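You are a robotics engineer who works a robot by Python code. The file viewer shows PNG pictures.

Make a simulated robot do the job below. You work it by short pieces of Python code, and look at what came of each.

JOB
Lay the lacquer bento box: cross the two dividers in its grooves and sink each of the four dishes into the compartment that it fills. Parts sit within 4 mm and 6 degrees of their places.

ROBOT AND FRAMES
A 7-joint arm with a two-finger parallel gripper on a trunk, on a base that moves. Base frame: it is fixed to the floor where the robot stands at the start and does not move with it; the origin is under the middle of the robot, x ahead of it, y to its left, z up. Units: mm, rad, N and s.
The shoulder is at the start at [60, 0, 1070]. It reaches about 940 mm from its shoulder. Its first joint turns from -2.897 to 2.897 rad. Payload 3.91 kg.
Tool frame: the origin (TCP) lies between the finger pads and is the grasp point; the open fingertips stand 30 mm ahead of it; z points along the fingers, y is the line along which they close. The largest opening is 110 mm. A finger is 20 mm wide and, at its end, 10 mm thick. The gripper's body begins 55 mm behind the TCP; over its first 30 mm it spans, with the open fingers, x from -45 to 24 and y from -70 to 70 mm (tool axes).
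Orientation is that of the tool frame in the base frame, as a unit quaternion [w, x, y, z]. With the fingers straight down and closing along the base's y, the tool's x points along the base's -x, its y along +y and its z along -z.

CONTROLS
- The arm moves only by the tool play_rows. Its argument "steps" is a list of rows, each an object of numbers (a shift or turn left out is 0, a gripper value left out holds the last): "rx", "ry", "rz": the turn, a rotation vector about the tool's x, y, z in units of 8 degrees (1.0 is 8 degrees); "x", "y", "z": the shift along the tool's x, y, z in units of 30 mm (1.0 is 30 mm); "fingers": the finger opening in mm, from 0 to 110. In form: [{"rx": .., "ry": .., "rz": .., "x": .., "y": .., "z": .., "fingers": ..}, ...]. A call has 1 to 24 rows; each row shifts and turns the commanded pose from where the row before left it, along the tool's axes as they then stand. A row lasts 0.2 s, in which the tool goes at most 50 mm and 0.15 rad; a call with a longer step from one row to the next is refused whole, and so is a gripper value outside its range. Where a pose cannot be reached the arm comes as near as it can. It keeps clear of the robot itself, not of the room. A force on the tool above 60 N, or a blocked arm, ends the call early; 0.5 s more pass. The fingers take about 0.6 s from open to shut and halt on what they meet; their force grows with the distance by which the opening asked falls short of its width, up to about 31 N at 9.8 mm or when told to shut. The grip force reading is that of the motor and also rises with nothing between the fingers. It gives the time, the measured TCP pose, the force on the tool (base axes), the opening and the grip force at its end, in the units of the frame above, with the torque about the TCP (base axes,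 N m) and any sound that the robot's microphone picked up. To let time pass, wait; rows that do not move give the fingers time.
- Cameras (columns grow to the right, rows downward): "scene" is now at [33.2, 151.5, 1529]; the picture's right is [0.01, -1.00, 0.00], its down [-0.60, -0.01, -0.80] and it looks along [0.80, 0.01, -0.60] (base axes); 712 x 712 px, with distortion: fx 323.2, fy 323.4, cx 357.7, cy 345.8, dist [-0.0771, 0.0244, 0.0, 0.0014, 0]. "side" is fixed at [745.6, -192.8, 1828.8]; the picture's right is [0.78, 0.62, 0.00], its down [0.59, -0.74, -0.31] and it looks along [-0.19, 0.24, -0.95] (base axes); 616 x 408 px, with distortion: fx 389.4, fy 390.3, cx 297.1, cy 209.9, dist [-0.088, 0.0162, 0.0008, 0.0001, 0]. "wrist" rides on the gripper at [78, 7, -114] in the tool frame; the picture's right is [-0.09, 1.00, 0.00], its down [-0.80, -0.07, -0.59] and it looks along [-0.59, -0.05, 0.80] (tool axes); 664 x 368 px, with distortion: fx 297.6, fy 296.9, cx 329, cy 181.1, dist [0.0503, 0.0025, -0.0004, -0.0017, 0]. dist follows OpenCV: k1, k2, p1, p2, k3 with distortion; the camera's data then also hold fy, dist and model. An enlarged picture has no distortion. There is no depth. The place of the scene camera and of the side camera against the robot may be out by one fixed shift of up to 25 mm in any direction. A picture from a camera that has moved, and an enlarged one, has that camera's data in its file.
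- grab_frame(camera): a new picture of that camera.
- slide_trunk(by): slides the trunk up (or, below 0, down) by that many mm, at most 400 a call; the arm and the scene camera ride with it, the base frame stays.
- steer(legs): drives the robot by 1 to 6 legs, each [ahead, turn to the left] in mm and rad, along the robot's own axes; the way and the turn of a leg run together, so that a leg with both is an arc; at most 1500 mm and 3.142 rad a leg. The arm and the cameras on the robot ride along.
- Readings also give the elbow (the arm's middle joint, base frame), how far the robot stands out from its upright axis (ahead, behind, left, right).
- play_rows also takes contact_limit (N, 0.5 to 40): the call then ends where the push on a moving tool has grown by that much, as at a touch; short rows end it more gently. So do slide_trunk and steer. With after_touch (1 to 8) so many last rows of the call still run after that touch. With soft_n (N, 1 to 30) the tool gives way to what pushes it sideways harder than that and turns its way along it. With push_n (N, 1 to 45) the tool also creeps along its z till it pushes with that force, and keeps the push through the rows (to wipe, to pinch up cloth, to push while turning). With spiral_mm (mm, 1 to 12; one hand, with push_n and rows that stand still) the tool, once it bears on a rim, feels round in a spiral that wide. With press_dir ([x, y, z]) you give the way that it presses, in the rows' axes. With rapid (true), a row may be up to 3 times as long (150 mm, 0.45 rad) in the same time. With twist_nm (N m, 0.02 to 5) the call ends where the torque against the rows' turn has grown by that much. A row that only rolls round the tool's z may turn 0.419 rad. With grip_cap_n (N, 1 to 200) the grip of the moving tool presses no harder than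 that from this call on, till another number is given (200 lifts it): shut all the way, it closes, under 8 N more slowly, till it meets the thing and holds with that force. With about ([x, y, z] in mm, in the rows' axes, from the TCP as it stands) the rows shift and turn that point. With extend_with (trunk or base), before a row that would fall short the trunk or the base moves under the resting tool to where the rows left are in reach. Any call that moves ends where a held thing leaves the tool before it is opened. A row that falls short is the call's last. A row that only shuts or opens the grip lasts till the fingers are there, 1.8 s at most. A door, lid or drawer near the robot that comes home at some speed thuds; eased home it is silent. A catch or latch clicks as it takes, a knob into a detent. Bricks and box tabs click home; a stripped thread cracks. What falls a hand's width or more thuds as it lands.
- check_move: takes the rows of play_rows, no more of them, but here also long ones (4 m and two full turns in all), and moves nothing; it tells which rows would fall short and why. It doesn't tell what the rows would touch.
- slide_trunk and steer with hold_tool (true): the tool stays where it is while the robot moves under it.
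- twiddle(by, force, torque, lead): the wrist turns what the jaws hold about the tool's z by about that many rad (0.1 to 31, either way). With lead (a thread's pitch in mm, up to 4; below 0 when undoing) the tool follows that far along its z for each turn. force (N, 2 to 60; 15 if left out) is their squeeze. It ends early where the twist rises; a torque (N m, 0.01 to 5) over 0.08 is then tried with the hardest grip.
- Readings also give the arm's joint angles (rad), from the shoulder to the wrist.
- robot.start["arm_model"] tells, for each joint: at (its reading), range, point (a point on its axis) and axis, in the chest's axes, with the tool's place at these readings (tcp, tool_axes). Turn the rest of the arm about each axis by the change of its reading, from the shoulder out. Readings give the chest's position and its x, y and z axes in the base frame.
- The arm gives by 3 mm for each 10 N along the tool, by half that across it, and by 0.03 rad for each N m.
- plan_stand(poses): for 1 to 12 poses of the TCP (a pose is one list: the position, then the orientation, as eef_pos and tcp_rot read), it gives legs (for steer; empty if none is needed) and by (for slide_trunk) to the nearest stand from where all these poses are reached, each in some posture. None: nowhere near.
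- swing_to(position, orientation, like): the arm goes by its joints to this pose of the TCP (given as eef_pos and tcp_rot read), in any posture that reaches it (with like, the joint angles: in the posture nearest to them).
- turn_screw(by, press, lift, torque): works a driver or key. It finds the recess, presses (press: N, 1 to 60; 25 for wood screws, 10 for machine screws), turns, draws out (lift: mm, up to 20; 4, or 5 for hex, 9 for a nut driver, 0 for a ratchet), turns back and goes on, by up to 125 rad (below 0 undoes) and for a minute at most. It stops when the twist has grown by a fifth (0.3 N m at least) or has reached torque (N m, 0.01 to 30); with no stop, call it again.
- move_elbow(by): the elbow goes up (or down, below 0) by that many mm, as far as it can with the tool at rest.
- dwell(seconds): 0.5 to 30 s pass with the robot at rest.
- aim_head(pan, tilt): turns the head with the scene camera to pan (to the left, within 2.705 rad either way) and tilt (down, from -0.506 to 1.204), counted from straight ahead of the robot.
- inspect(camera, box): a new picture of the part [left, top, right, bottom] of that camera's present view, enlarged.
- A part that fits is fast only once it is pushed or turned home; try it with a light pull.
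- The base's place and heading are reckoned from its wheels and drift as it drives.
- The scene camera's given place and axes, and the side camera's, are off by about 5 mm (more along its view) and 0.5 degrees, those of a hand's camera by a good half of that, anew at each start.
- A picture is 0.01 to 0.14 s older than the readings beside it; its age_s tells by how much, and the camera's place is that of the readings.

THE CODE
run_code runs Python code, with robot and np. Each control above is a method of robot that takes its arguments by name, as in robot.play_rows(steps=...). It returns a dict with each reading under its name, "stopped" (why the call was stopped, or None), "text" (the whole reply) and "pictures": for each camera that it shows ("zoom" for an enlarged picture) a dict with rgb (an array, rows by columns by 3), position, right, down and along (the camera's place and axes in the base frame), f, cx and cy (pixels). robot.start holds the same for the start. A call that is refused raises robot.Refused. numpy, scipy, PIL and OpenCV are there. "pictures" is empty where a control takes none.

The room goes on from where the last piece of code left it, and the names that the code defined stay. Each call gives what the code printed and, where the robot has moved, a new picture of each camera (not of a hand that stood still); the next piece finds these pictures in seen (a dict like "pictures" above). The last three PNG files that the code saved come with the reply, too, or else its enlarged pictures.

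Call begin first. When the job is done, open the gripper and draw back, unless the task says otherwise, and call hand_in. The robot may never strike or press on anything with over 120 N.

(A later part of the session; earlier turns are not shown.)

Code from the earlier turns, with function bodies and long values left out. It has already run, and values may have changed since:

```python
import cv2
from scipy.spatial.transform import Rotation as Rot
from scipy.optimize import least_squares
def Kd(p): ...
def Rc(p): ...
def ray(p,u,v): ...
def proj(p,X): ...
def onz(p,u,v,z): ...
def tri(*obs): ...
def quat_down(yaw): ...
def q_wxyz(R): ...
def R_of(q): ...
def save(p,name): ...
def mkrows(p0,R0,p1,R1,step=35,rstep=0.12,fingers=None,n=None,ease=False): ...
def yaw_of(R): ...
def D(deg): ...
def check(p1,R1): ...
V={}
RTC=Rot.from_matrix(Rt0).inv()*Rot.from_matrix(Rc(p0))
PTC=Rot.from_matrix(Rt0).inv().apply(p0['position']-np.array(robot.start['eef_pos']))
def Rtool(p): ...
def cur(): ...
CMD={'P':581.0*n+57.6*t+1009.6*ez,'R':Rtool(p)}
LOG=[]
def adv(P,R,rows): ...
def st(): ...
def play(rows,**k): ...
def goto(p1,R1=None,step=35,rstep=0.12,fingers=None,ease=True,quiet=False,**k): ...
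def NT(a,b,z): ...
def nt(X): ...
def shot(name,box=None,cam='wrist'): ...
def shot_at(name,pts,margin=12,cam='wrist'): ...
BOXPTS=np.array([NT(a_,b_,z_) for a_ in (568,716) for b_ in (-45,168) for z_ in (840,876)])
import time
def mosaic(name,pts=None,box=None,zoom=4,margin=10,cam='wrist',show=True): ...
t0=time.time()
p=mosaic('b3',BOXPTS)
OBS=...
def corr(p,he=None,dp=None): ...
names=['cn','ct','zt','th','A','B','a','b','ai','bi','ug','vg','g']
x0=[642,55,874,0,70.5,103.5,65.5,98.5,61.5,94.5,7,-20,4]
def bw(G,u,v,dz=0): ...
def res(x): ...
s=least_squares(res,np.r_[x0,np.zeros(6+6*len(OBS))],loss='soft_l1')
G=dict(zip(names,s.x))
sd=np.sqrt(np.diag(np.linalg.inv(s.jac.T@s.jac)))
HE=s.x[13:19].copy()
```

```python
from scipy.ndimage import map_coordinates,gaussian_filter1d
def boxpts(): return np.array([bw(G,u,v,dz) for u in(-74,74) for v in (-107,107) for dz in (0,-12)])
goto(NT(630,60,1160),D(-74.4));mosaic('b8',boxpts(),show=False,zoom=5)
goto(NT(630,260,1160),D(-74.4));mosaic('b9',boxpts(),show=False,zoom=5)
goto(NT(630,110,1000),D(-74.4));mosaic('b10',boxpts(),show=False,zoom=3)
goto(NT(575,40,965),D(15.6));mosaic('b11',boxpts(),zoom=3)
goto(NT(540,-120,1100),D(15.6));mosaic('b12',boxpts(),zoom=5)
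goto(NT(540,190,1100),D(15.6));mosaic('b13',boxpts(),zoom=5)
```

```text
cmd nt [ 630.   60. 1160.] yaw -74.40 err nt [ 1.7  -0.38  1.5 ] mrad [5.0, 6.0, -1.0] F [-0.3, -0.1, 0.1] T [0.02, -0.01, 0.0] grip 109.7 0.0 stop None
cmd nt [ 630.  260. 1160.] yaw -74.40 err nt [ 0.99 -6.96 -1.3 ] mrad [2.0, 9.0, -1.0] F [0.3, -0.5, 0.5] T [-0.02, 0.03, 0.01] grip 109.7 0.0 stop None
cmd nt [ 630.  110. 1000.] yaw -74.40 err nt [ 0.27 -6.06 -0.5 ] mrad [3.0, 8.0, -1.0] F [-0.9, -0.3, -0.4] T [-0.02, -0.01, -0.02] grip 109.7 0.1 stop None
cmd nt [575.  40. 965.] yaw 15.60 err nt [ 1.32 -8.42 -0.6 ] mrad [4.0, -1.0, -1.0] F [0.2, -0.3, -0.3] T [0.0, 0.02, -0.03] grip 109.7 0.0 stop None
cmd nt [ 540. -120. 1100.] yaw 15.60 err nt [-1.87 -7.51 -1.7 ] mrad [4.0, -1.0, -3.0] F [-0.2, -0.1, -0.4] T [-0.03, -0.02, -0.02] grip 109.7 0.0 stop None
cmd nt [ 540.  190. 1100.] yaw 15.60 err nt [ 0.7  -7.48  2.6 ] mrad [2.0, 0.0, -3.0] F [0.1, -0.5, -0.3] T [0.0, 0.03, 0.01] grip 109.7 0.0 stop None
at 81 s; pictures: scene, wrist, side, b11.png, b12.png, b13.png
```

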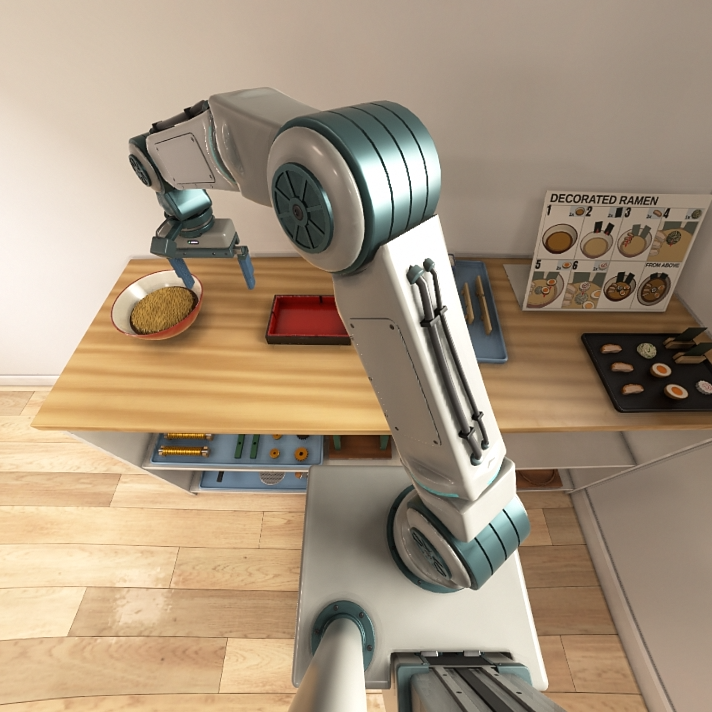

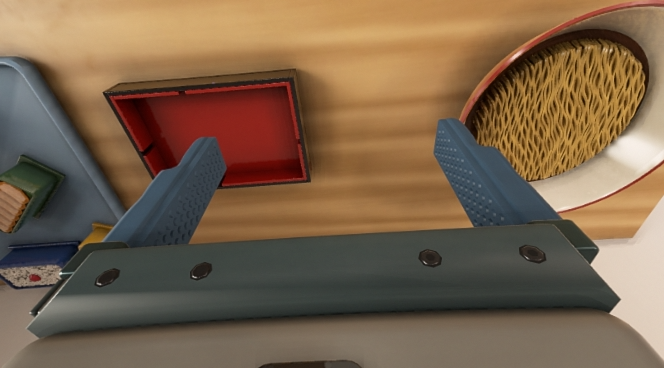

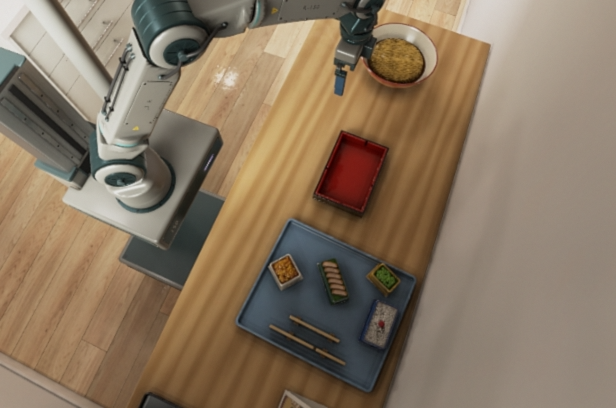

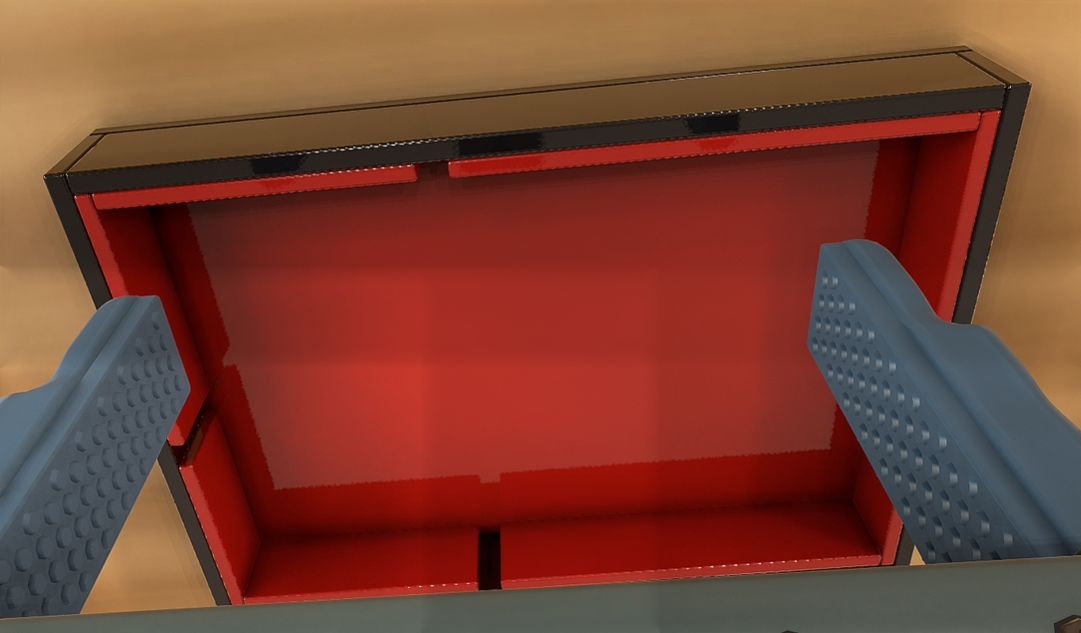

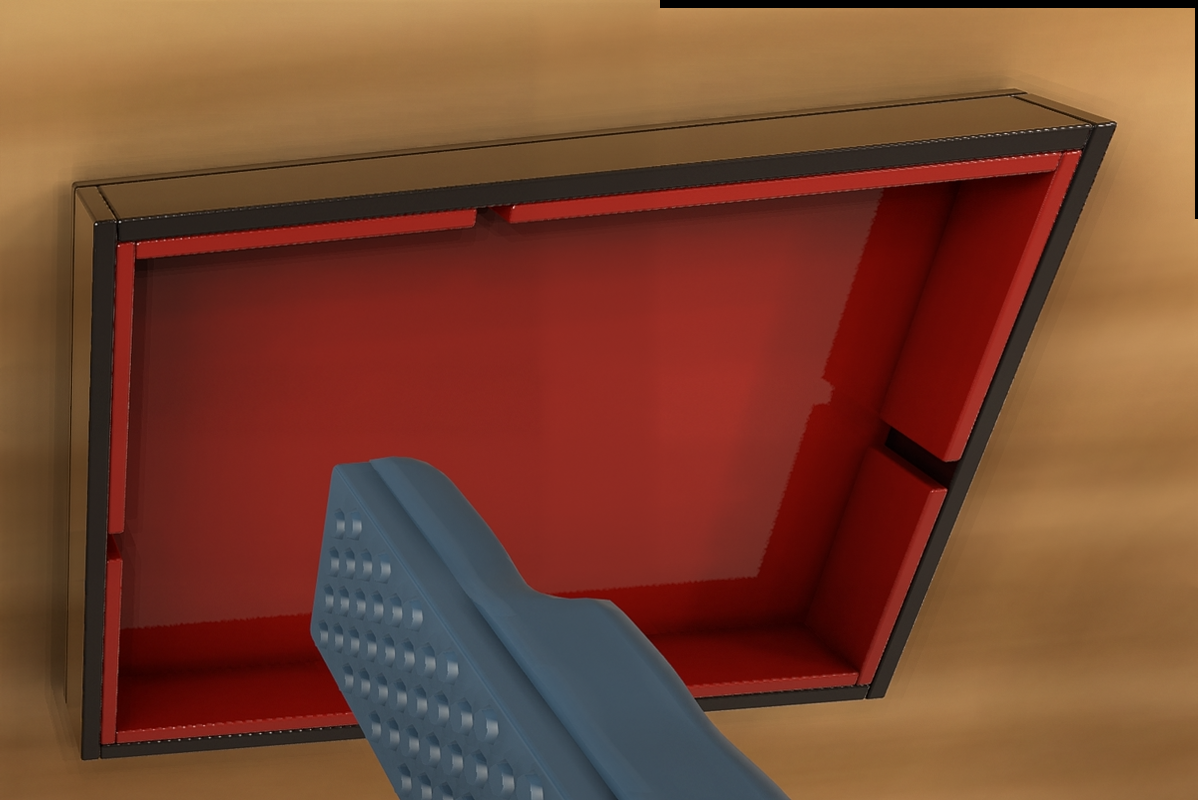

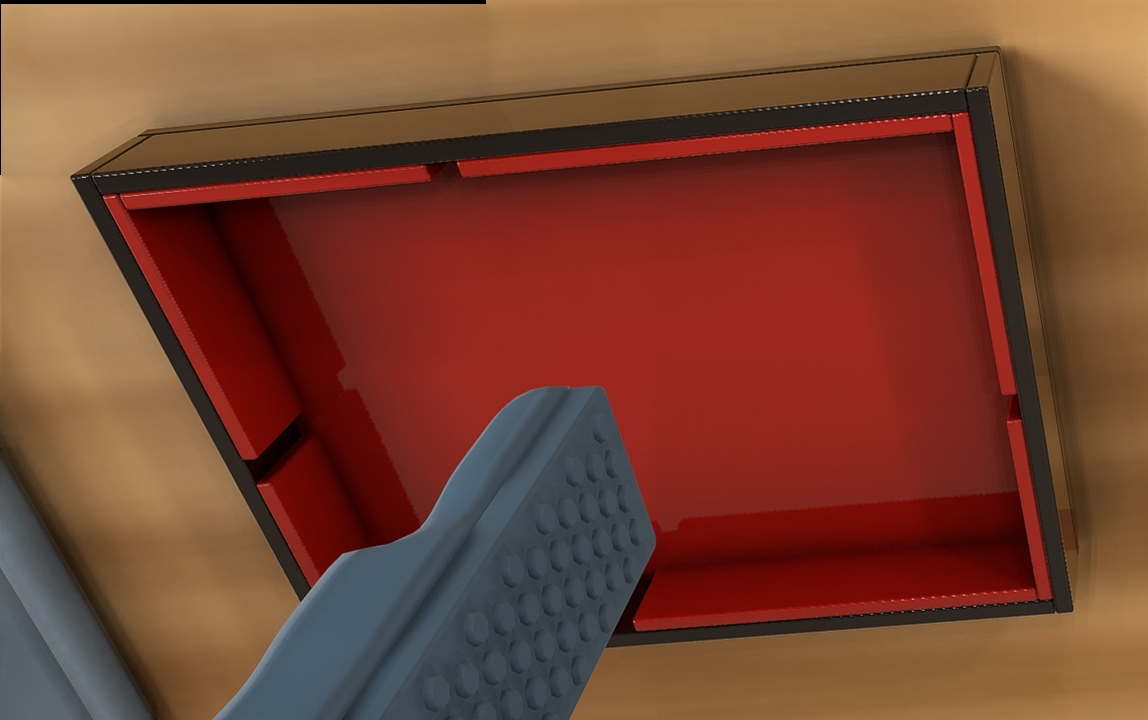

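```python
def resync(k=4):
    e=np.mean([l[2]-l[0] for l in LOG[-k:]],0);CMD['P']=CMD['P']+e;print('resync',nt(e))
resync(5)
RED=np.array([1,-1,0.]);LUM=np.array([.4,.4,.2])
def box_edges(G):
    # (P0,P1,dir to the side where the channel is higher, channel, samples)
    E=[];a,b,A,Bq,ug,vg,g=[G[k] for k in ('a','b','A','B','ug','vg','g')]
    U=bw(G,1,0)-bw(G,0,0);W=bw(G,0,1)-bw(G,0,0)
    for s_ in(1,-1):
        for (v0,v1,m) in((-b+3,vg-g-3,7),(vg+g+3,b-3,10)): E.append((bw(G,s_*a,v0),bw(G,s_*a,v1),-s_*U,RED,m))
        for (u0,u1,m) in((-a+3,ug-g-3,7),(ug+g+3,a-3,6)): E.append((bw(G,u0,s_*b),bw(G,u1,s_*b),-s_*W,RED,m))
        E.append((bw(G,s_*A,-Bq+6),bw(G,s_*A,Bq-6),s_*U,np.array([1.,0,0]),12))
        E.append((bw(G,-A+6,s_*Bq),bw(G,A-6,s_*Bq),s_*W,np.array([1.,0,0]),9))
        for k in(1,-1):
            E.append((bw(G,s_*(a-1),vg+k*g),bw(G,s_*(a-3),vg+k*g),k*W,np.array([1.,0,0]),2))
            E.append((bw(G,ug+k*g,s_*(b-1)),bw(G,ug+k*g,s_*(b-3)),k*U,np.array([1.,0,0]),2))
    return E
def pin(q,X):
    Y=(np.atleast_2d(X)-q['position'])@Rc(q)
    return np.c_[q['cx']+q['f']*Y[:,0]/Y[:,2],q['cy']+q['f']*Y[:,1]/Y[:,2]]
def samples(E):
    P=[];T=[];Dn=[];C=[]
    for P0,P1,d,ch,m in E:
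        for s_ in np.linspace(0,1,m): P.append(P0+(P1-P0)*s_);T.append((P1-P0)/np.linalg.norm(P1-P0));Dn.append(d);C.append(ch)
    return np.array(P),np.array(T),np.array(Dn),np.array(C)
def find_edges(q,E,w=8,thr=5,tl=3):
    P,T,Dn,C=samples(E);uv=pin(q,P);tt=pin(q,P+T*.5)-uv;tt/=np.linalg.norm(tt,axis=1)[:,None]
    nn=np.c_[-tt[:,1],tt[:,0]];sg=np.sign(((pin(q,P+Dn*.5)-uv)*nn).sum(1));nn*=sg[:,None]
    img=q['rgb'].astype(np.float32);H,W=img.shape[:2];out=[]
    ss=np.arange(-w-3,w+3.01,.5);ls=np.arange(-tl,tl+1)
    for i in range(len(P)):
        xy=uv[i]+ss[:,None,None]*nn[i]+ls[None,:,None]*tt[i]
        if xy[...,0].min()<3 or xy[...,1].min()<3 or xy[...,0].max()>W-4 or xy[...,1].max()>H-4: continue
        col=np.stack([map_coordinates(img[...,c],[xy[...,1],xy[...,0]],order=1).mean(1) for c in range(3)],1)
        if q.get('nofinger',True) and ((col[:,2]>col[:,0]+8)|(col[:,1]>col[:,0]+8)).mean()>.1: continue
        gr=gaussian_filter1d(col@np.where(np.isnan(C[i]),0,C[i]),2.2,order=1)*2
        gr[:6]=-99;gr[-6:]=-99;j=int(gr.argmax())
        if gr[j]<thr or j<=6 or j>=len(ss)-7: continue
        d=(gr[j-1]-gr[j+1])/(2*(gr[j-1]-2*gr[j]+gr[j+1]))
        out.append((i,uv[i]+(ss[j]+d*.5)*nn[i],nn[i]))
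    if not out: return np.zeros(0,int),np.zeros((0,2)),np.zeros((0,2))
    return np.array([o[0] for o in out]),np.array([o[1] for o in out]),np.array([o[2] for o in out])
def fit_pose(p,E,ws=(25,12,6,4),dp=None,sp=3,sr=3):
    dp=np.zeros(6) if dp is None else dp.copy();P=samples(E)[0]
    for w in ws:
        idx,m,nn=find_edges(corr(p,dp=dp),E,w)
        f=lambda d:np.r_[((pin(corr(p,dp=d),P[idx])-m)*nn).sum(1),d[:3]/sp,d[3:]/sr]
        s=least_squares(f,dp,loss='cauchy',f_scale=max(1,w/6));dp=s.x
    return dp,len(idx),float(np.median(np.abs(s.fun[:-6])))
BV=['b1','b2','b3','b4','b5','b6','b7','b8','b9','b10','b11','b12','b13']
DP={}
for k in BV:
    DP[k],c,m=fit_pose(V[k],box_edges(G),sp=5,sr=1);print(k,DP[k],c,round(m,2))
```

```text
resync [ 0.28 -7.29 -0.3 ]
b1 [-0.41  0.19 -1.55  3.4  -1.07 -0.22] 107 0.17
b2 [-0.1  -0.36 -0.75 -0.02 -0.11  2.7 ] 80 0.16
b3 [-0.5   0.86 -0.48  0.12  0.12 -0.98] 109 0.17
b4 [ 0.33 -1.01  0.59  0.73  0.35 -1.36] 118 0.25
b5 [ 0.14 -0.63 -0.33 -0.1  -0.22  1.8 ] 102 0.26
b6 [-0.03 -0.5  -1.12  0.54 -2.74  0.04] 102 0.2
b7 [-0.35  0.41 -0.54 -0.07 -1.57 -0.54] 107 0.23
b8 [ 0.34 -1.51  1.32 -0.05  0.05 -0.16] 80 0.23
b9 [ 0.65  1.8   0.83  0.07 -0.7  -0.16] 108 0.23
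b10 [  1.27   5.78  -2.38 -27.56  -0.1   -5.8 ] 91 0.45
b11 [-1.25 -1.06 -2.28  0.21 -1.24 -0.36] 85 0.24
b12 [-1.35 -4.77 -0.09  0.23 -1.48 -0.06] 102 0.3
b13 [-0.27  2.41  0.98  0.45 -0.48 -0.84] 99 0.3
at 81 s; pictures: none, as the robot has not moved
```

```python
DP['b10'],c,m=fit_pose(V['b10'],box_edges(G),ws=(12,8,6,4),sp=2,sr=.5);print(DP['b10'],c,m)
BV2=[k for k in BV if k!='b10' or m<0.3]
nm2=['cn','ct','zt','th','A','B','a','b','ug','vg','g']
for it in range(2):
    M={k:find_edges(corr(V[k],dp=DP[k]),box_edges(G),4) for k in BV2}
    def res(x):
        Gq=dict(G);Gq.update(zip(nm2,x));he=x[11:17];P=samples(box_edges(Gq))[0];out=[]
        for i,k in enumerate(BV2):
            dp=x[17+6*i:23+6*i];idx,m,nn=M[k]
            r_=((pin(corr(V[k],he,dp),P[idx])-m)*nn).sum(1)/0.7
            out+=[np.sign(r_)*np.sqrt(np.log1p(r_**2)),dp[:3]/0.8,dp[3:]/0.7]
        out+=[he[:3]/3,he[3:]/5]
        return np.concatenate(out)
    s=least_squares(res,np.r_[[G[k] for k in nm2],HE,np.concatenate([DP[k] for k in BV2])],max_nfev=25,x_scale='jac')
    G.update(zip(nm2,map(float,s.x)));HE=s.x[11:17].copy()
    for i,k in enumerate(BV2):DP[k]=s.x[17+6*i:23+6*i]
sd=np.sqrt(np.diag(np.linalg.inv(s.jac.T@s.jac)))
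print({k:round(float(v),2) for k,v in G.items()});print(sd[:17]);print('he',HE)
for k in BV2:print(k,DP[k])
```

```text
[ 0.78 -0.42 -0.53  0.16 -0.05  0.04] 88 0.3238143427662562
{'cn': 630.11, 'ct': 40.81, 'zt': 890.02, 'th': 0.46, 'A': 70.68, 'B': 103.57, 'a': 65.75, 'b': 98.65, 'ai': 63.54, 'bi': 96.59, 'ug': 7.01, 'vg': -19.98, 'g': 3.61}
[0.26 0.26 3.09 0.15 0.18 0.26 0.17 0.25 0.03 0.06 0.02 0.49 0.5  3.   0.37 1.59 2.12]
he [-1.38  0.85 -0.09  3.55  2.57 -6.14]
b1 [-0.37  0.96 -0.41  0.68 -0.19 -0.32]
b2 [-0.02 -0.36 -0.08 -0.1   0.05  0.91]
b3 [-0.3   1.28 -0.02  0.06  0.05 -0.66]
b4 [ 0.5  -0.02  0.91  0.25  0.18 -1.15]
b5 [ 0.23 -0.5   0.24  0.32 -0.52  1.4 ]
b6 [ 0.47 -0.46 -0.11 -0.05 -0.51  0.38]
b7 [-0.23  0.56 -0.14  0.27 -0.24 -0.2 ]
b8 [ 0.21  0.17 -0.13  0.15  0.03  0.08]
b9 [ 0.58 -0.38 -0.67  0.41 -0.28 -0.  ]
b11 [-1.04 -0.36  0.12 -0.38  0.14 -0.11]
b12 [-0.27 -0.99 -0.38 -0.29 -0.25  0.16]
b13 [ 0.24  0.1   0.68 -0.36 -0.08 -0.38]
at 81 s; pictures: none, as the robot has not moved
```

```python
def toolcam(p):
    # the picture's camera, expressed in tool axes
    q=dict(p);R=RTC*Rot.from_rotvec(HE[3:]*1e-3);M=R.as_matrix()
    q.update(position=PTC+HE[:3],right=M[:,0],down=M[:,1],along=M[:,2]);return q
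def ony(q,u,v,y):
    o,w=ray(q,u,v);return o+w*(y-o[1])/w[1]
for k,pts in (('b11',[(159,296,-1),(189,389,-1),(821,244,1),(808,343,1)]),('b12',[(333,465,1),(311,630,1)]),('b13',[(603,386,-1),(656,542,-1)]),('b6',[(83,448,-1),(123,576,-1),(965,379,1),(947,511,1)])):
    q=toolcam(V[k])
    for u,v,sg in pts: print(k,ony(q,u,v,sg*54.85))
goto(NT(540,40,1100),D(15.6),fingers=30)
play([dict(fingers=30)]);st()
mosaic('f30',box=[240,100,420,250],zoom=5)
play([dict(fingers=110)]);st()
```

```text
b11 [  9.9  -54.85  21.19]
b11 [ -8.68 -54.85  20.48]
b11 [11.86 54.85 18.08]
b11 [-6.19 54.85 17.52]
b12 [11.74 54.85 18.29]
b12 [-6.42 54.85 17.84]
b13 [ 10.07 -54.85  21.05]
b13 [ -9.03 -54.85  20.96]
b6 [  9.7  -54.85  21.31]
b6 [ -9.31 -54.85  20.21]
b6 [11.74 54.85 17.99]
b6 [-6.47 54.85 17.66]
cmd nt [ 540.   40. 1100.] yaw 15.60 err nt [-0.46 -0.33  1.1 ] mrad [4.0, -1.0, -3.0] F [-0.5, 1.1, 0.7] T [0.01, -0.03, 0.02] grip 29.8 0.0 stop None
cmd nt [ 540.   40. 1100.] yaw 15.60 err nt [-0.72 -0.16  1.2 ] mrad [2.0, -2.0, -3.0] F [-0.1, -0.5, 0.0] T [-0.04, 0.0, -0.05] grip 29.8 0.1 stop None
cmd nt [ 540.   40. 1100.] yaw 15.60 err nt [-0.61  0.23  0.8 ] mrad [2.0, 0.0, -3.0] F [-0.3, -0.3, 0.0] T [0.0, -0.02, 0.05] grip 110.1 0.1 stop None
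at 84 s; pictures: scene, wrist, side, f30.png
```

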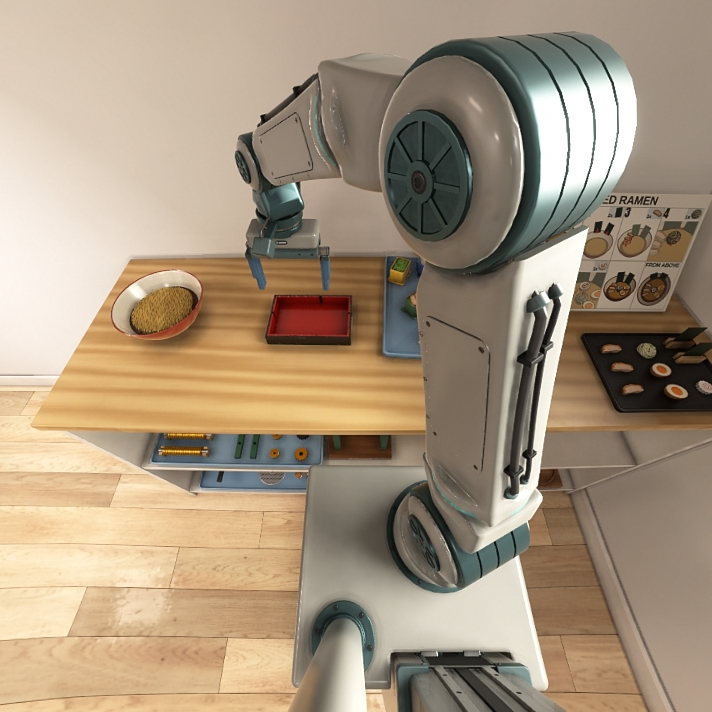

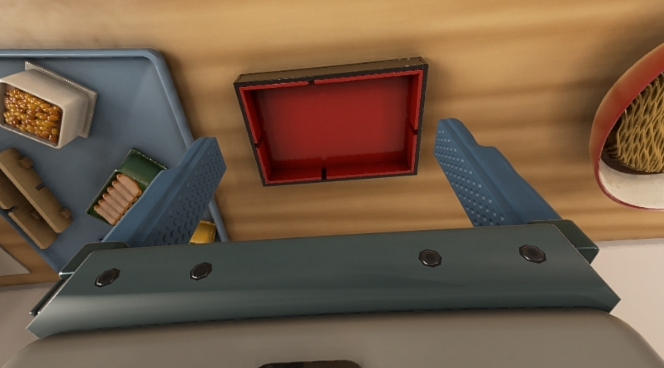

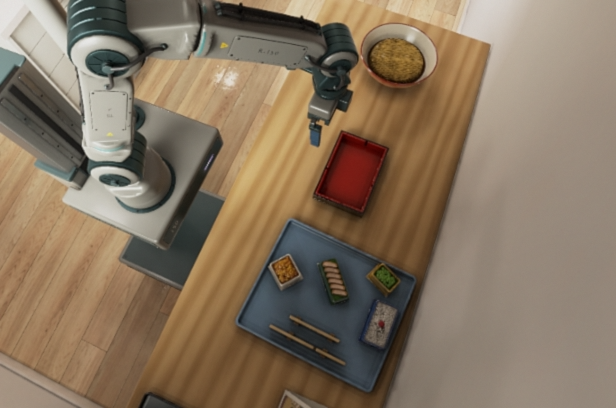

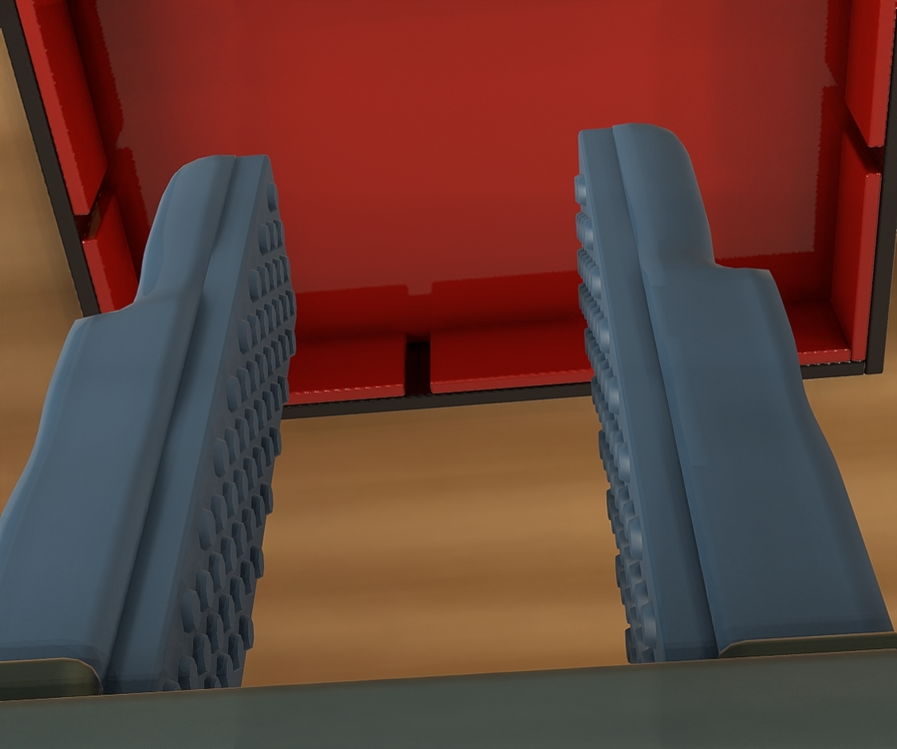

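```python
def shifted(q,d): q=dict(q);q['position']=q['position']+np.array(d);return q
f30=toolcam(V['f30'])
print(tri((f30,267,156),(shifted(toolcam(V['b13']),[0,39.95,0]),603,386)))
print(tri((f30,579,131),(shifted(toolcam(V['b12']),[0,-39.95,0]),333,465)))
q=f30
for uv in [(221,155),(180,175),(135,302),(77,320)]:
    o,w=ray(q,*uv);print(uv,o+w*(9.5-o[0])/w[0])
for uv in [(615,125),(675,135),(715,266),(768,270)]:
    o,w=ray(q,*uv);print(uv,o+w*(9.5-o[0])/w[0])
sh=NT(-12,-19,16)
for nm,X in dict(Lfar=[873.48,-172.59,873.4],Lnear=[683.66,-214.6,872.1],Sfar=[831.98,-140.5,873.89],Snear=[707.47,-168.45,871.57],rice=[884.98,-49.44,895.23],yel=[831.61,46.45,892.17],grn=[736.38,-33.46,892.09],wh=[628.87,-91.18,890.07],box=[598.5,230.5,874]).items(): print(nm,nt(np.array(X)))
```

```text
(array([  9.5 , -15.43,  22.2 ]), [0.0, 0.0])
(array([ 9.97, 16.13, 21.75]), [0.1, 0.1])
(221, 155) [  9.5  -20.27  23.21]
(180, 175) [  9.5  -23.95  19.42]
(135, 302) [  9.5  -24.48  -4.26]
(77, 320) [  9.5  -29.16  -6.55]
(615, 125) [ 9.5  19.85 23.31]
(675, 135) [ 9.5  25.47 20.1 ]
(715, 266) [ 9.5  25.76 -5.02]
(768, 270) [ 9.5  30.03 -6.26]
Lfar [ 794.89 -401.13  873.4 ]
Lnear [ 600.77 -390.54  872.1 ]
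Sfar [ 763.55 -359.06  873.89]
Snear [ 636.11 -352.5   871.57]
rice [ 839.08 -285.61  895.23]
yel [ 813.47 -178.9   892.17]
grn [ 700.26 -230.25  892.09]
wh [ 581.18 -256.94  890.07]
box [638.44  61.06 874.  ]
at 84 s; pictures: none, as the robot has not moved
```

```python
DIV=np.array([NT(a_,b_,z_) for a_ in (585,795) for b_ in (-430,-365) for z_ in (855,892)])
goto(NT(600,-390,1060),D(15.6));mosaic('d1',DIV,zoom=5,margin=15)
goto(NT(690,-310,1030),D(-74.4));mosaic('d2',DIV,zoom=4,margin=15)
goto(NT(690,-380,1060),D(-74.4));mosaic('d3',DIV,zoom=4,margin=15)
```

```text
cmd nt [ 600. -390. 1060.] yaw 15.60 err nt [-1.25  3.24 -1.8 ] mrad [4.0, 1.0, -1.0] F [0.3, 0.3, -1.3] T [0.01, 0.03, -0.01] grip 110.1 0.0 stop None
cmd nt [ 690. -310. 1030.] yaw -74.40 err nt [-1.36  0.51 -2.7 ] mrad [1.0, 4.0, -6.0] F [-0.2, 1.1, 0.2] T [0.0, -0.03, -0.02] grip 110.1 0.1 stop None
cmd nt [ 690. -380. 1060.] yaw -74.40 err nt [-1.15 -0.15 -0.6 ] mrad [2.0, 3.0, -4.0] F [-0.7, 0.3, 0.5] T [0.0, 0.03, 0.02] grip 110.1 0.0 stop None
at 92 s; pictures: scene, wrist, side, d1.png, d2.png, d3.png
```

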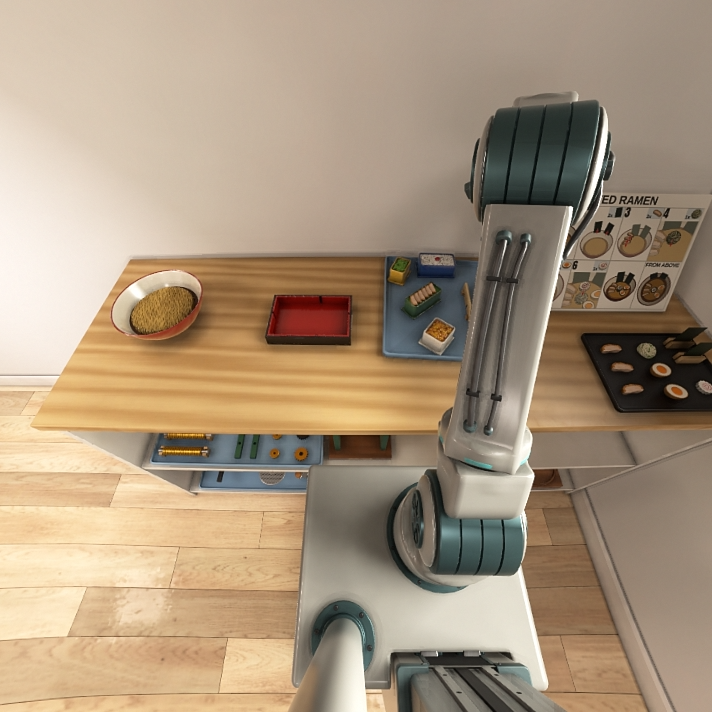

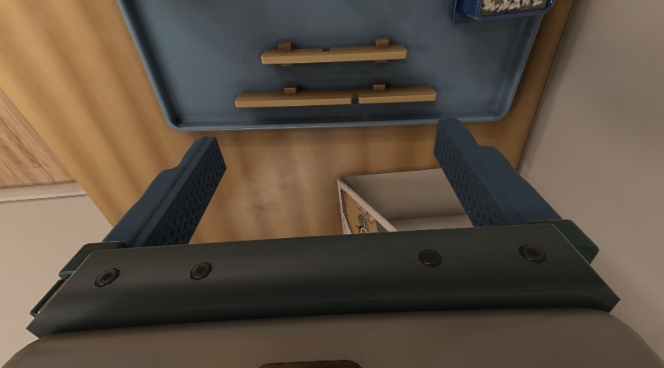

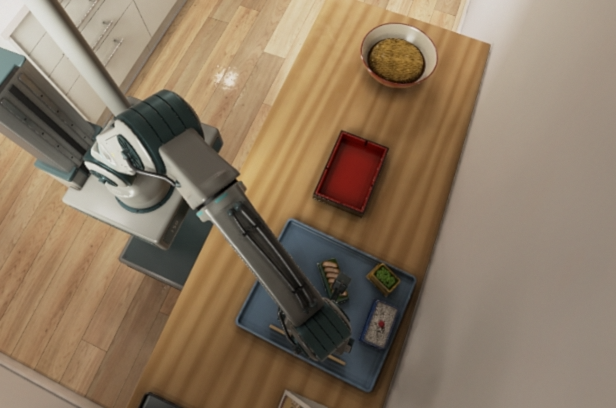

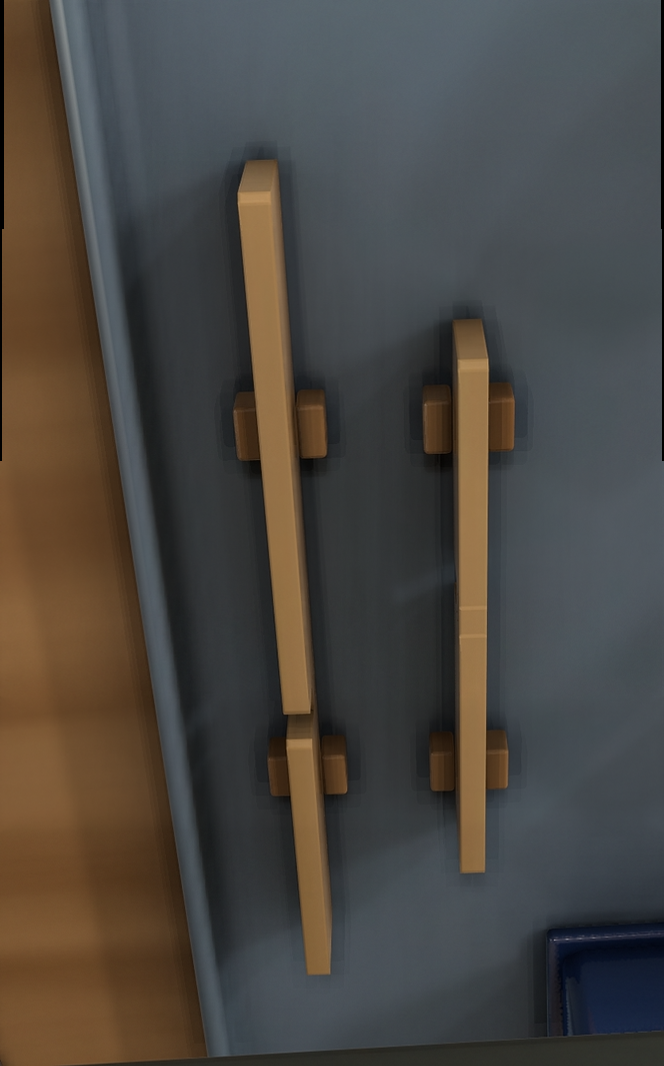

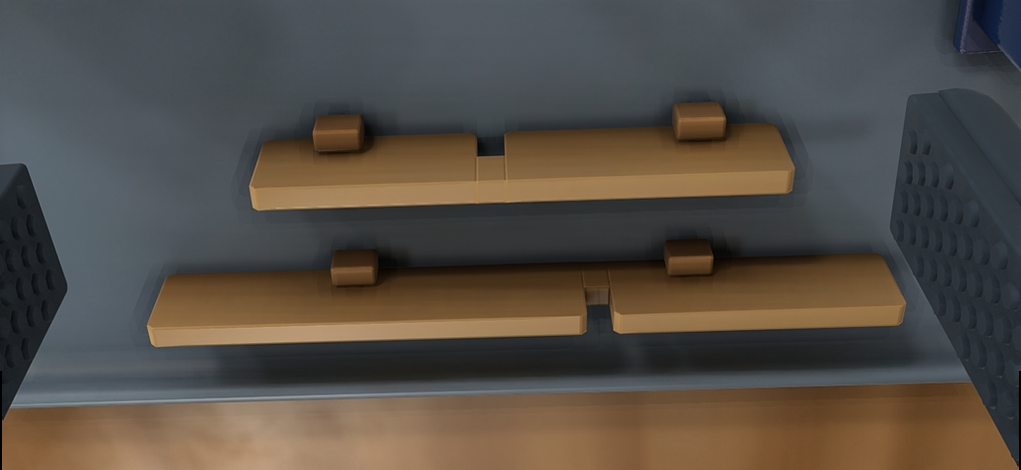

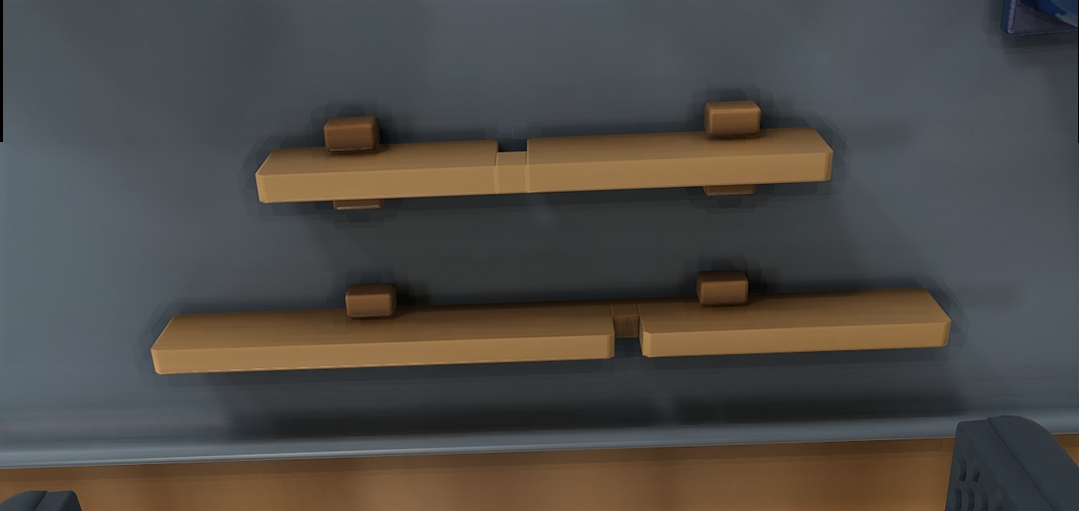

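```python
OD={'d1':{'L':[('-L','-h',0,238,197),('-L','h',0,272,195),('L','-h',0,306,975),('L','h',0,331,974),('s-g','-h',0,282,714),('s-g','h',0,311,713),('s+g','-h',0,286,741),('s+g','h',0,314,740),('-L','-h',1,245,160),('-L','h',1,277,159)],
 'S':[('-L','-h',0,457,362),('-L','h',0,489,361),('L','-h',0,460,873),('L','h',0,485,872),('s-g','0',0,473,607),('s+g','0',0,473,636),('-L','-h',1,453,320),('-L','h',1,482,319)]},
'd2':{'L':[('-L','h',0,147,327),('-L','-h',0,154,347),('L','h',0,906,306),('L','-h',0,901,325),('s-g','h',0,586,316),('s-g','-h',0,586,334),('s+g','h',0,613,315),('s+g','-h',0,616,333),('-L','h',1,165,275),('L','h',1,884,254)],
 'S':[('-L','h',0,249,188),('-L','-h',0,255,211),('L','h',0,795,171),('L','-h',0,792,193),('s-g','h',0,477,181),('s+g','h',0,506,180),('-L','h',1,261,141),('L','h',1,778,124)]},
'd3':{'L':[('-L','h',0,151,349),('-L','-h',0,157,374),('L','h',0,951,322),('L','-h',0,947,347),('s-g','h',0,614,334),('s-g','-h',0,614,358),('s+g','h',0,642,333),('s+g','-h',0,645,357),('-L','h',1,172,315),('L','h',1,927,289)],
 'S':[('-L','h',0,255,175),('-L','-h',0,261,203),('L','h',0,833,152),('L','-h',0,830,181),('s-g','h',0,496,166),('s+g','h',0,528,165),('-L','h',1,270,152),('L','h',1,815,128)]}}
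dn=['cn','ct','zt','th','L','h','s','g','H']
def res(x):
    out=[]
    for i,(k,o) in enumerate(OD.items()):
        dp=x[18+6*i:24+6*i];q=corr(V[k],dp=dp)
        for j,nm in enumerate('LS'):
            Gd=dict(zip(dn,x[9*j:9*j+9]))
            P=np.array([bw(Gd,eval(e[0],{},Gd),eval(e[1],{},Gd),-e[2]*Gd['H']) for e in o[nm]])
            out+=list((pin(q,P)-np.array([e[3:] for e in o[nm]])).ravel())
        out+=list(dp[:3]/0.8)+list(dp[3:]/0.7)
    return np.array(out)
s=least_squares(res,np.r_[690,-415,888,-3,97,3,20,3.5,28,690,-375,888,-3,64,3,-7,3.5,28,np.zeros(18)],loss='soft_l1')
GL=dict(zip(dn,map(float,s.x[:9])));GS=dict(zip(dn,map(float,s.x[9:18])))
pr=lambda G:print({k:round(float(v),2) for k,v in G.items()})
pr(GL);pr(GS);print(s.x[18:].reshape(-1,6),np.sqrt(np.mean(s.fun**2)));print(np.sqrt(np.diag(np.linalg.inv(s.jac.T@s.jac)))[:18])
```

```text
{'cn': 692.75, 'ct': -413.54, 'zt': 889.9, 'th': -2.9, 'L': 97.7, 'h': 3.14, 's': 19.89, 'g': 3.71, 'H': 24.34}
{'cn': 694.62, 'ct': -373.61, 'zt': 890.16, 'th': -2.85, 'L': 64.85, 'h': 3.06, 's': -6.71, 'g': 3.55, 'H': 23.83}
[[-0.06 -0.02 -0.64  0.09 -0.09 -0.13]
 [-0.86 -0.07  0.72 -0.21  0.07 -0.14]
 [ 1.06  0.09 -0.04 -0.02 -0.05  0.26]] 1.0297649882329727
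[0.83 0.8  1.58 0.05 0.52 0.06 0.17 0.11 0.41 0.83 0.65 1.57 0.06 0.35 0.06 0.15 0.12 0.47]
at 92 s; pictures: none, as the robot has not moved
```

```python
def cube(cn,ct,r,z0=860,z1=915): return np.array([NT(cn+a_,ct+b_,z_) for a_ in(-r,r) for b_ in(-r,r) for z_ in (z0,z1)])
goto(NT(760,-190,1050),D(-74.4));mosaic('r1',np.r_[cube(831,-305,60),cube(805,-199,45),cube(692,-250,60)],zoom=4,margin=0)
goto(NT(740,-260,1070),D(15.6));mosaic('r2',np.r_[cube(831,-305,60),cube(805,-199,45)],zoom=4,margin=0)
goto(NT(590,-260,1070),D(15.6));mosaic('r3',np.r_[cube(573,-277,45),cube(692,-250,60)],zoom=4,margin=0)
```

```text
cmd nt [ 760. -190. 1050.] yaw -74.40 err nt [-1.19 -2.03 -0.4 ] mrad [1.0, 4.0, -4.0] F [0.0, 0.0, -0.4] T [-0.02, -0.01, 0.06] grip 110.1 0.1 stop None
cmd nt [ 740. -260. 1070.] yaw 15.60 err nt [-0.35 -1.02 -1.3 ] mrad [-0.0, 0.0, -3.0] F [-0.1, 0.0, 0.7] T [-0.04, 0.0, -0.03] grip 110.1 0.0 stop None
cmd nt [ 590. -260. 1070.] yaw 15.60 err nt [-0.58 -1.02 -1.6 ] mrad [1.0, -4.0, -7.0] F [0.5, 0.2, -0.5] T [0.02, -0.01, 0.01] grip 110.1 0.0 stop None
at 100 s; pictures: scene, wrist, side, r1.png, r2.png, r3.png
```

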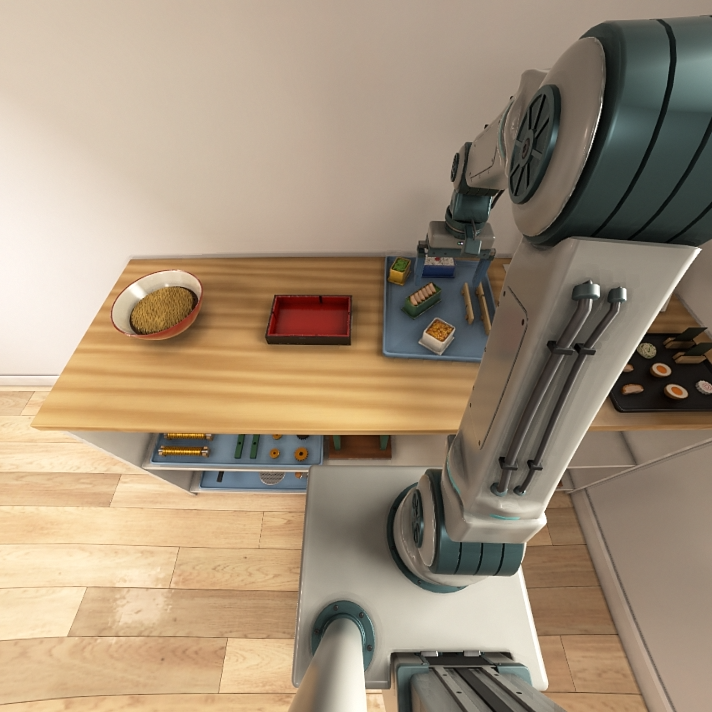

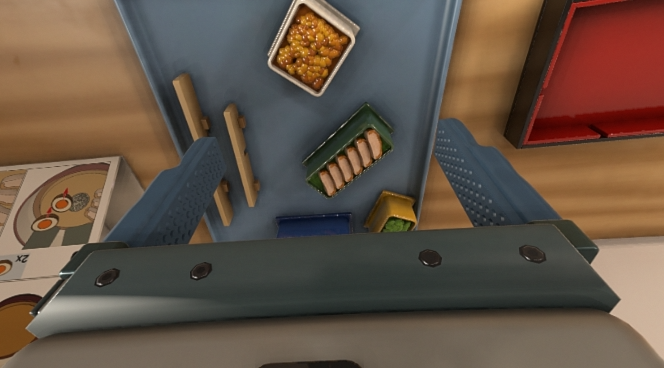

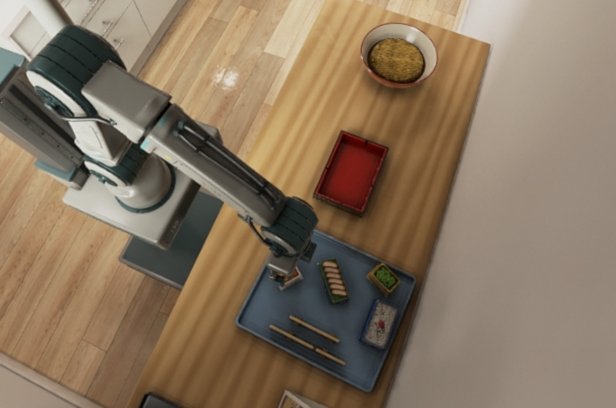

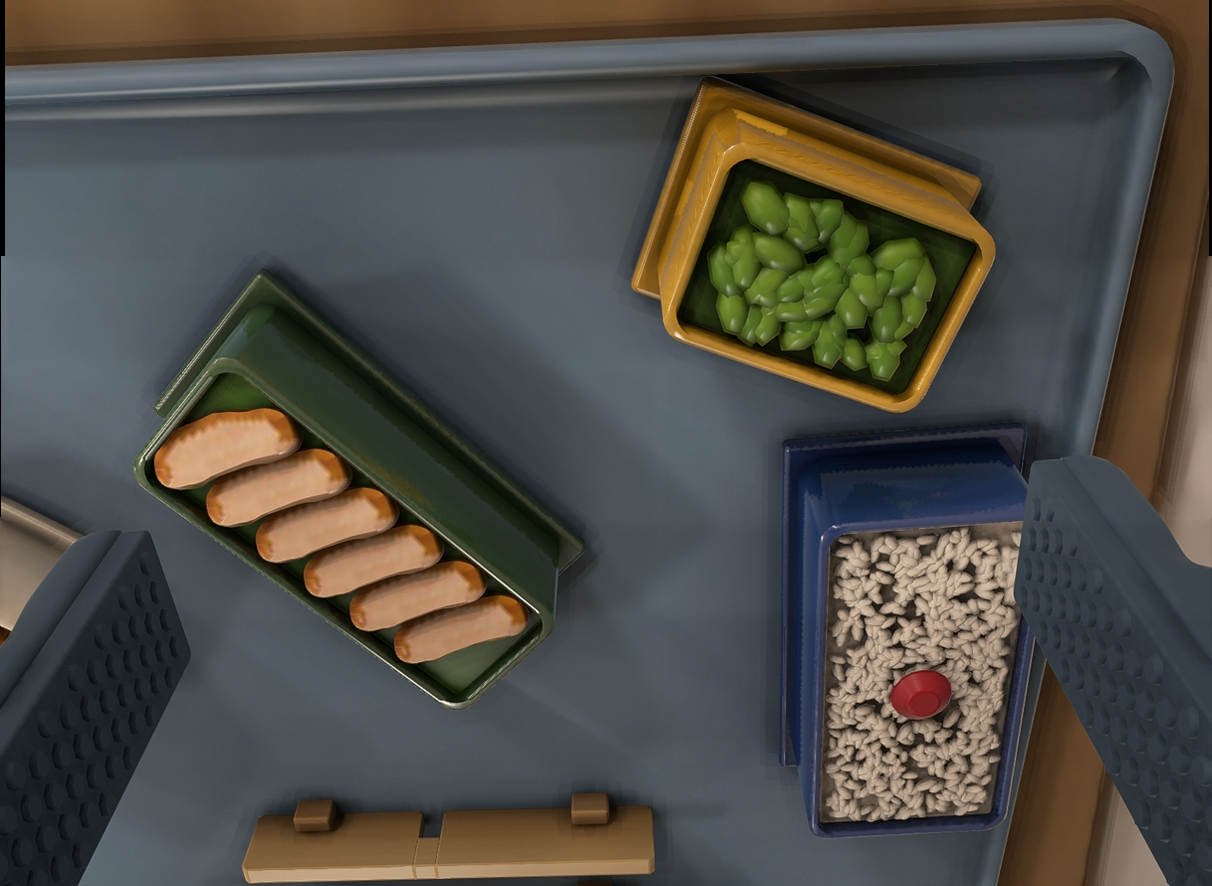

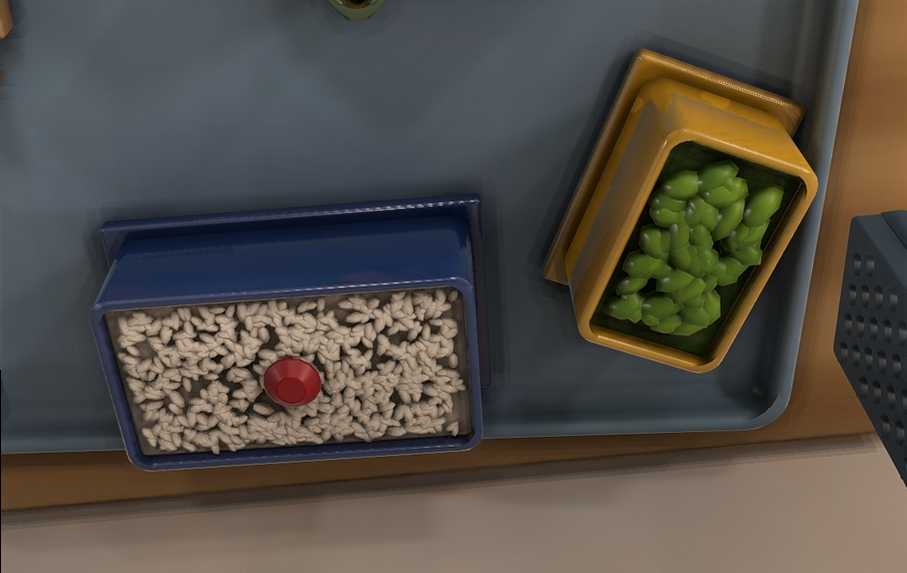

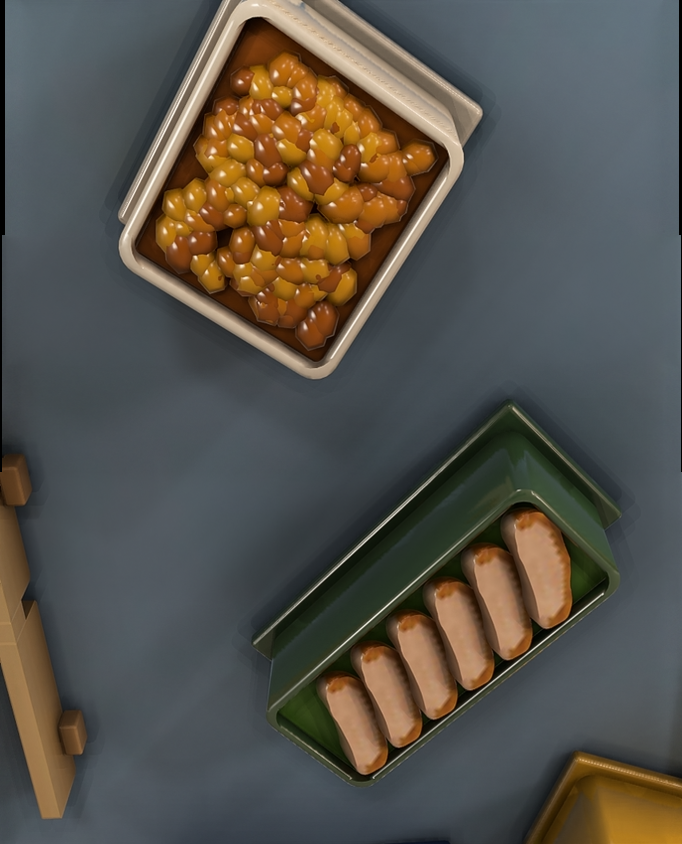

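```python
goto(NT(520,-260,1030),D(15.6));mosaic('r4',np.r_[cube(573,-277,48),cube(692,-250,60)],zoom=4,margin=0)
goto(NT(620,-160,1030),D(-74.4));mosaic('r5',np.r_[cube(573,-277,48),cube(692,-250,60)],zoom=4,margin=0)
goto(NT(700,-260,1010),D(15.6));mosaic('r6',np.r_[cube(831,-305,60),cube(805,-199,45)],zoom=4,margin=10)
```

```text
cmd nt [ 520. -260. 1030.] yaw 15.60 err nt [-1.33  0.67 -0.9 ] mrad [1.0, -4.0, -5.0] F [0.1, -0.9, -0.5] T [-0.01, 0.01, 0.03] grip 110.1 0.1 stop None
cmd nt [ 620. -160. 1030.] yaw -74.40 err nt [-0.51  1.47 -1.1 ] mrad [-2.0, 4.0, -8.0] F [-0.2, 0.2, 0.0] T [0.01, 0.06, -0.01] grip 110.1 0.1 stop None
cmd nt [ 700. -260. 1010.] yaw 15.60 err nt [-2.03 -0.08 -0.6 ] mrad [-3.0, 4.0, -1.0] F [-0.3, -0.1, -0.4] T [-0.02, 0.01, 0.02] grip 110.1 0.1 stop None
at 110 s; pictures: scene, wrist, side, r4.png, r5.png, r6.png
```

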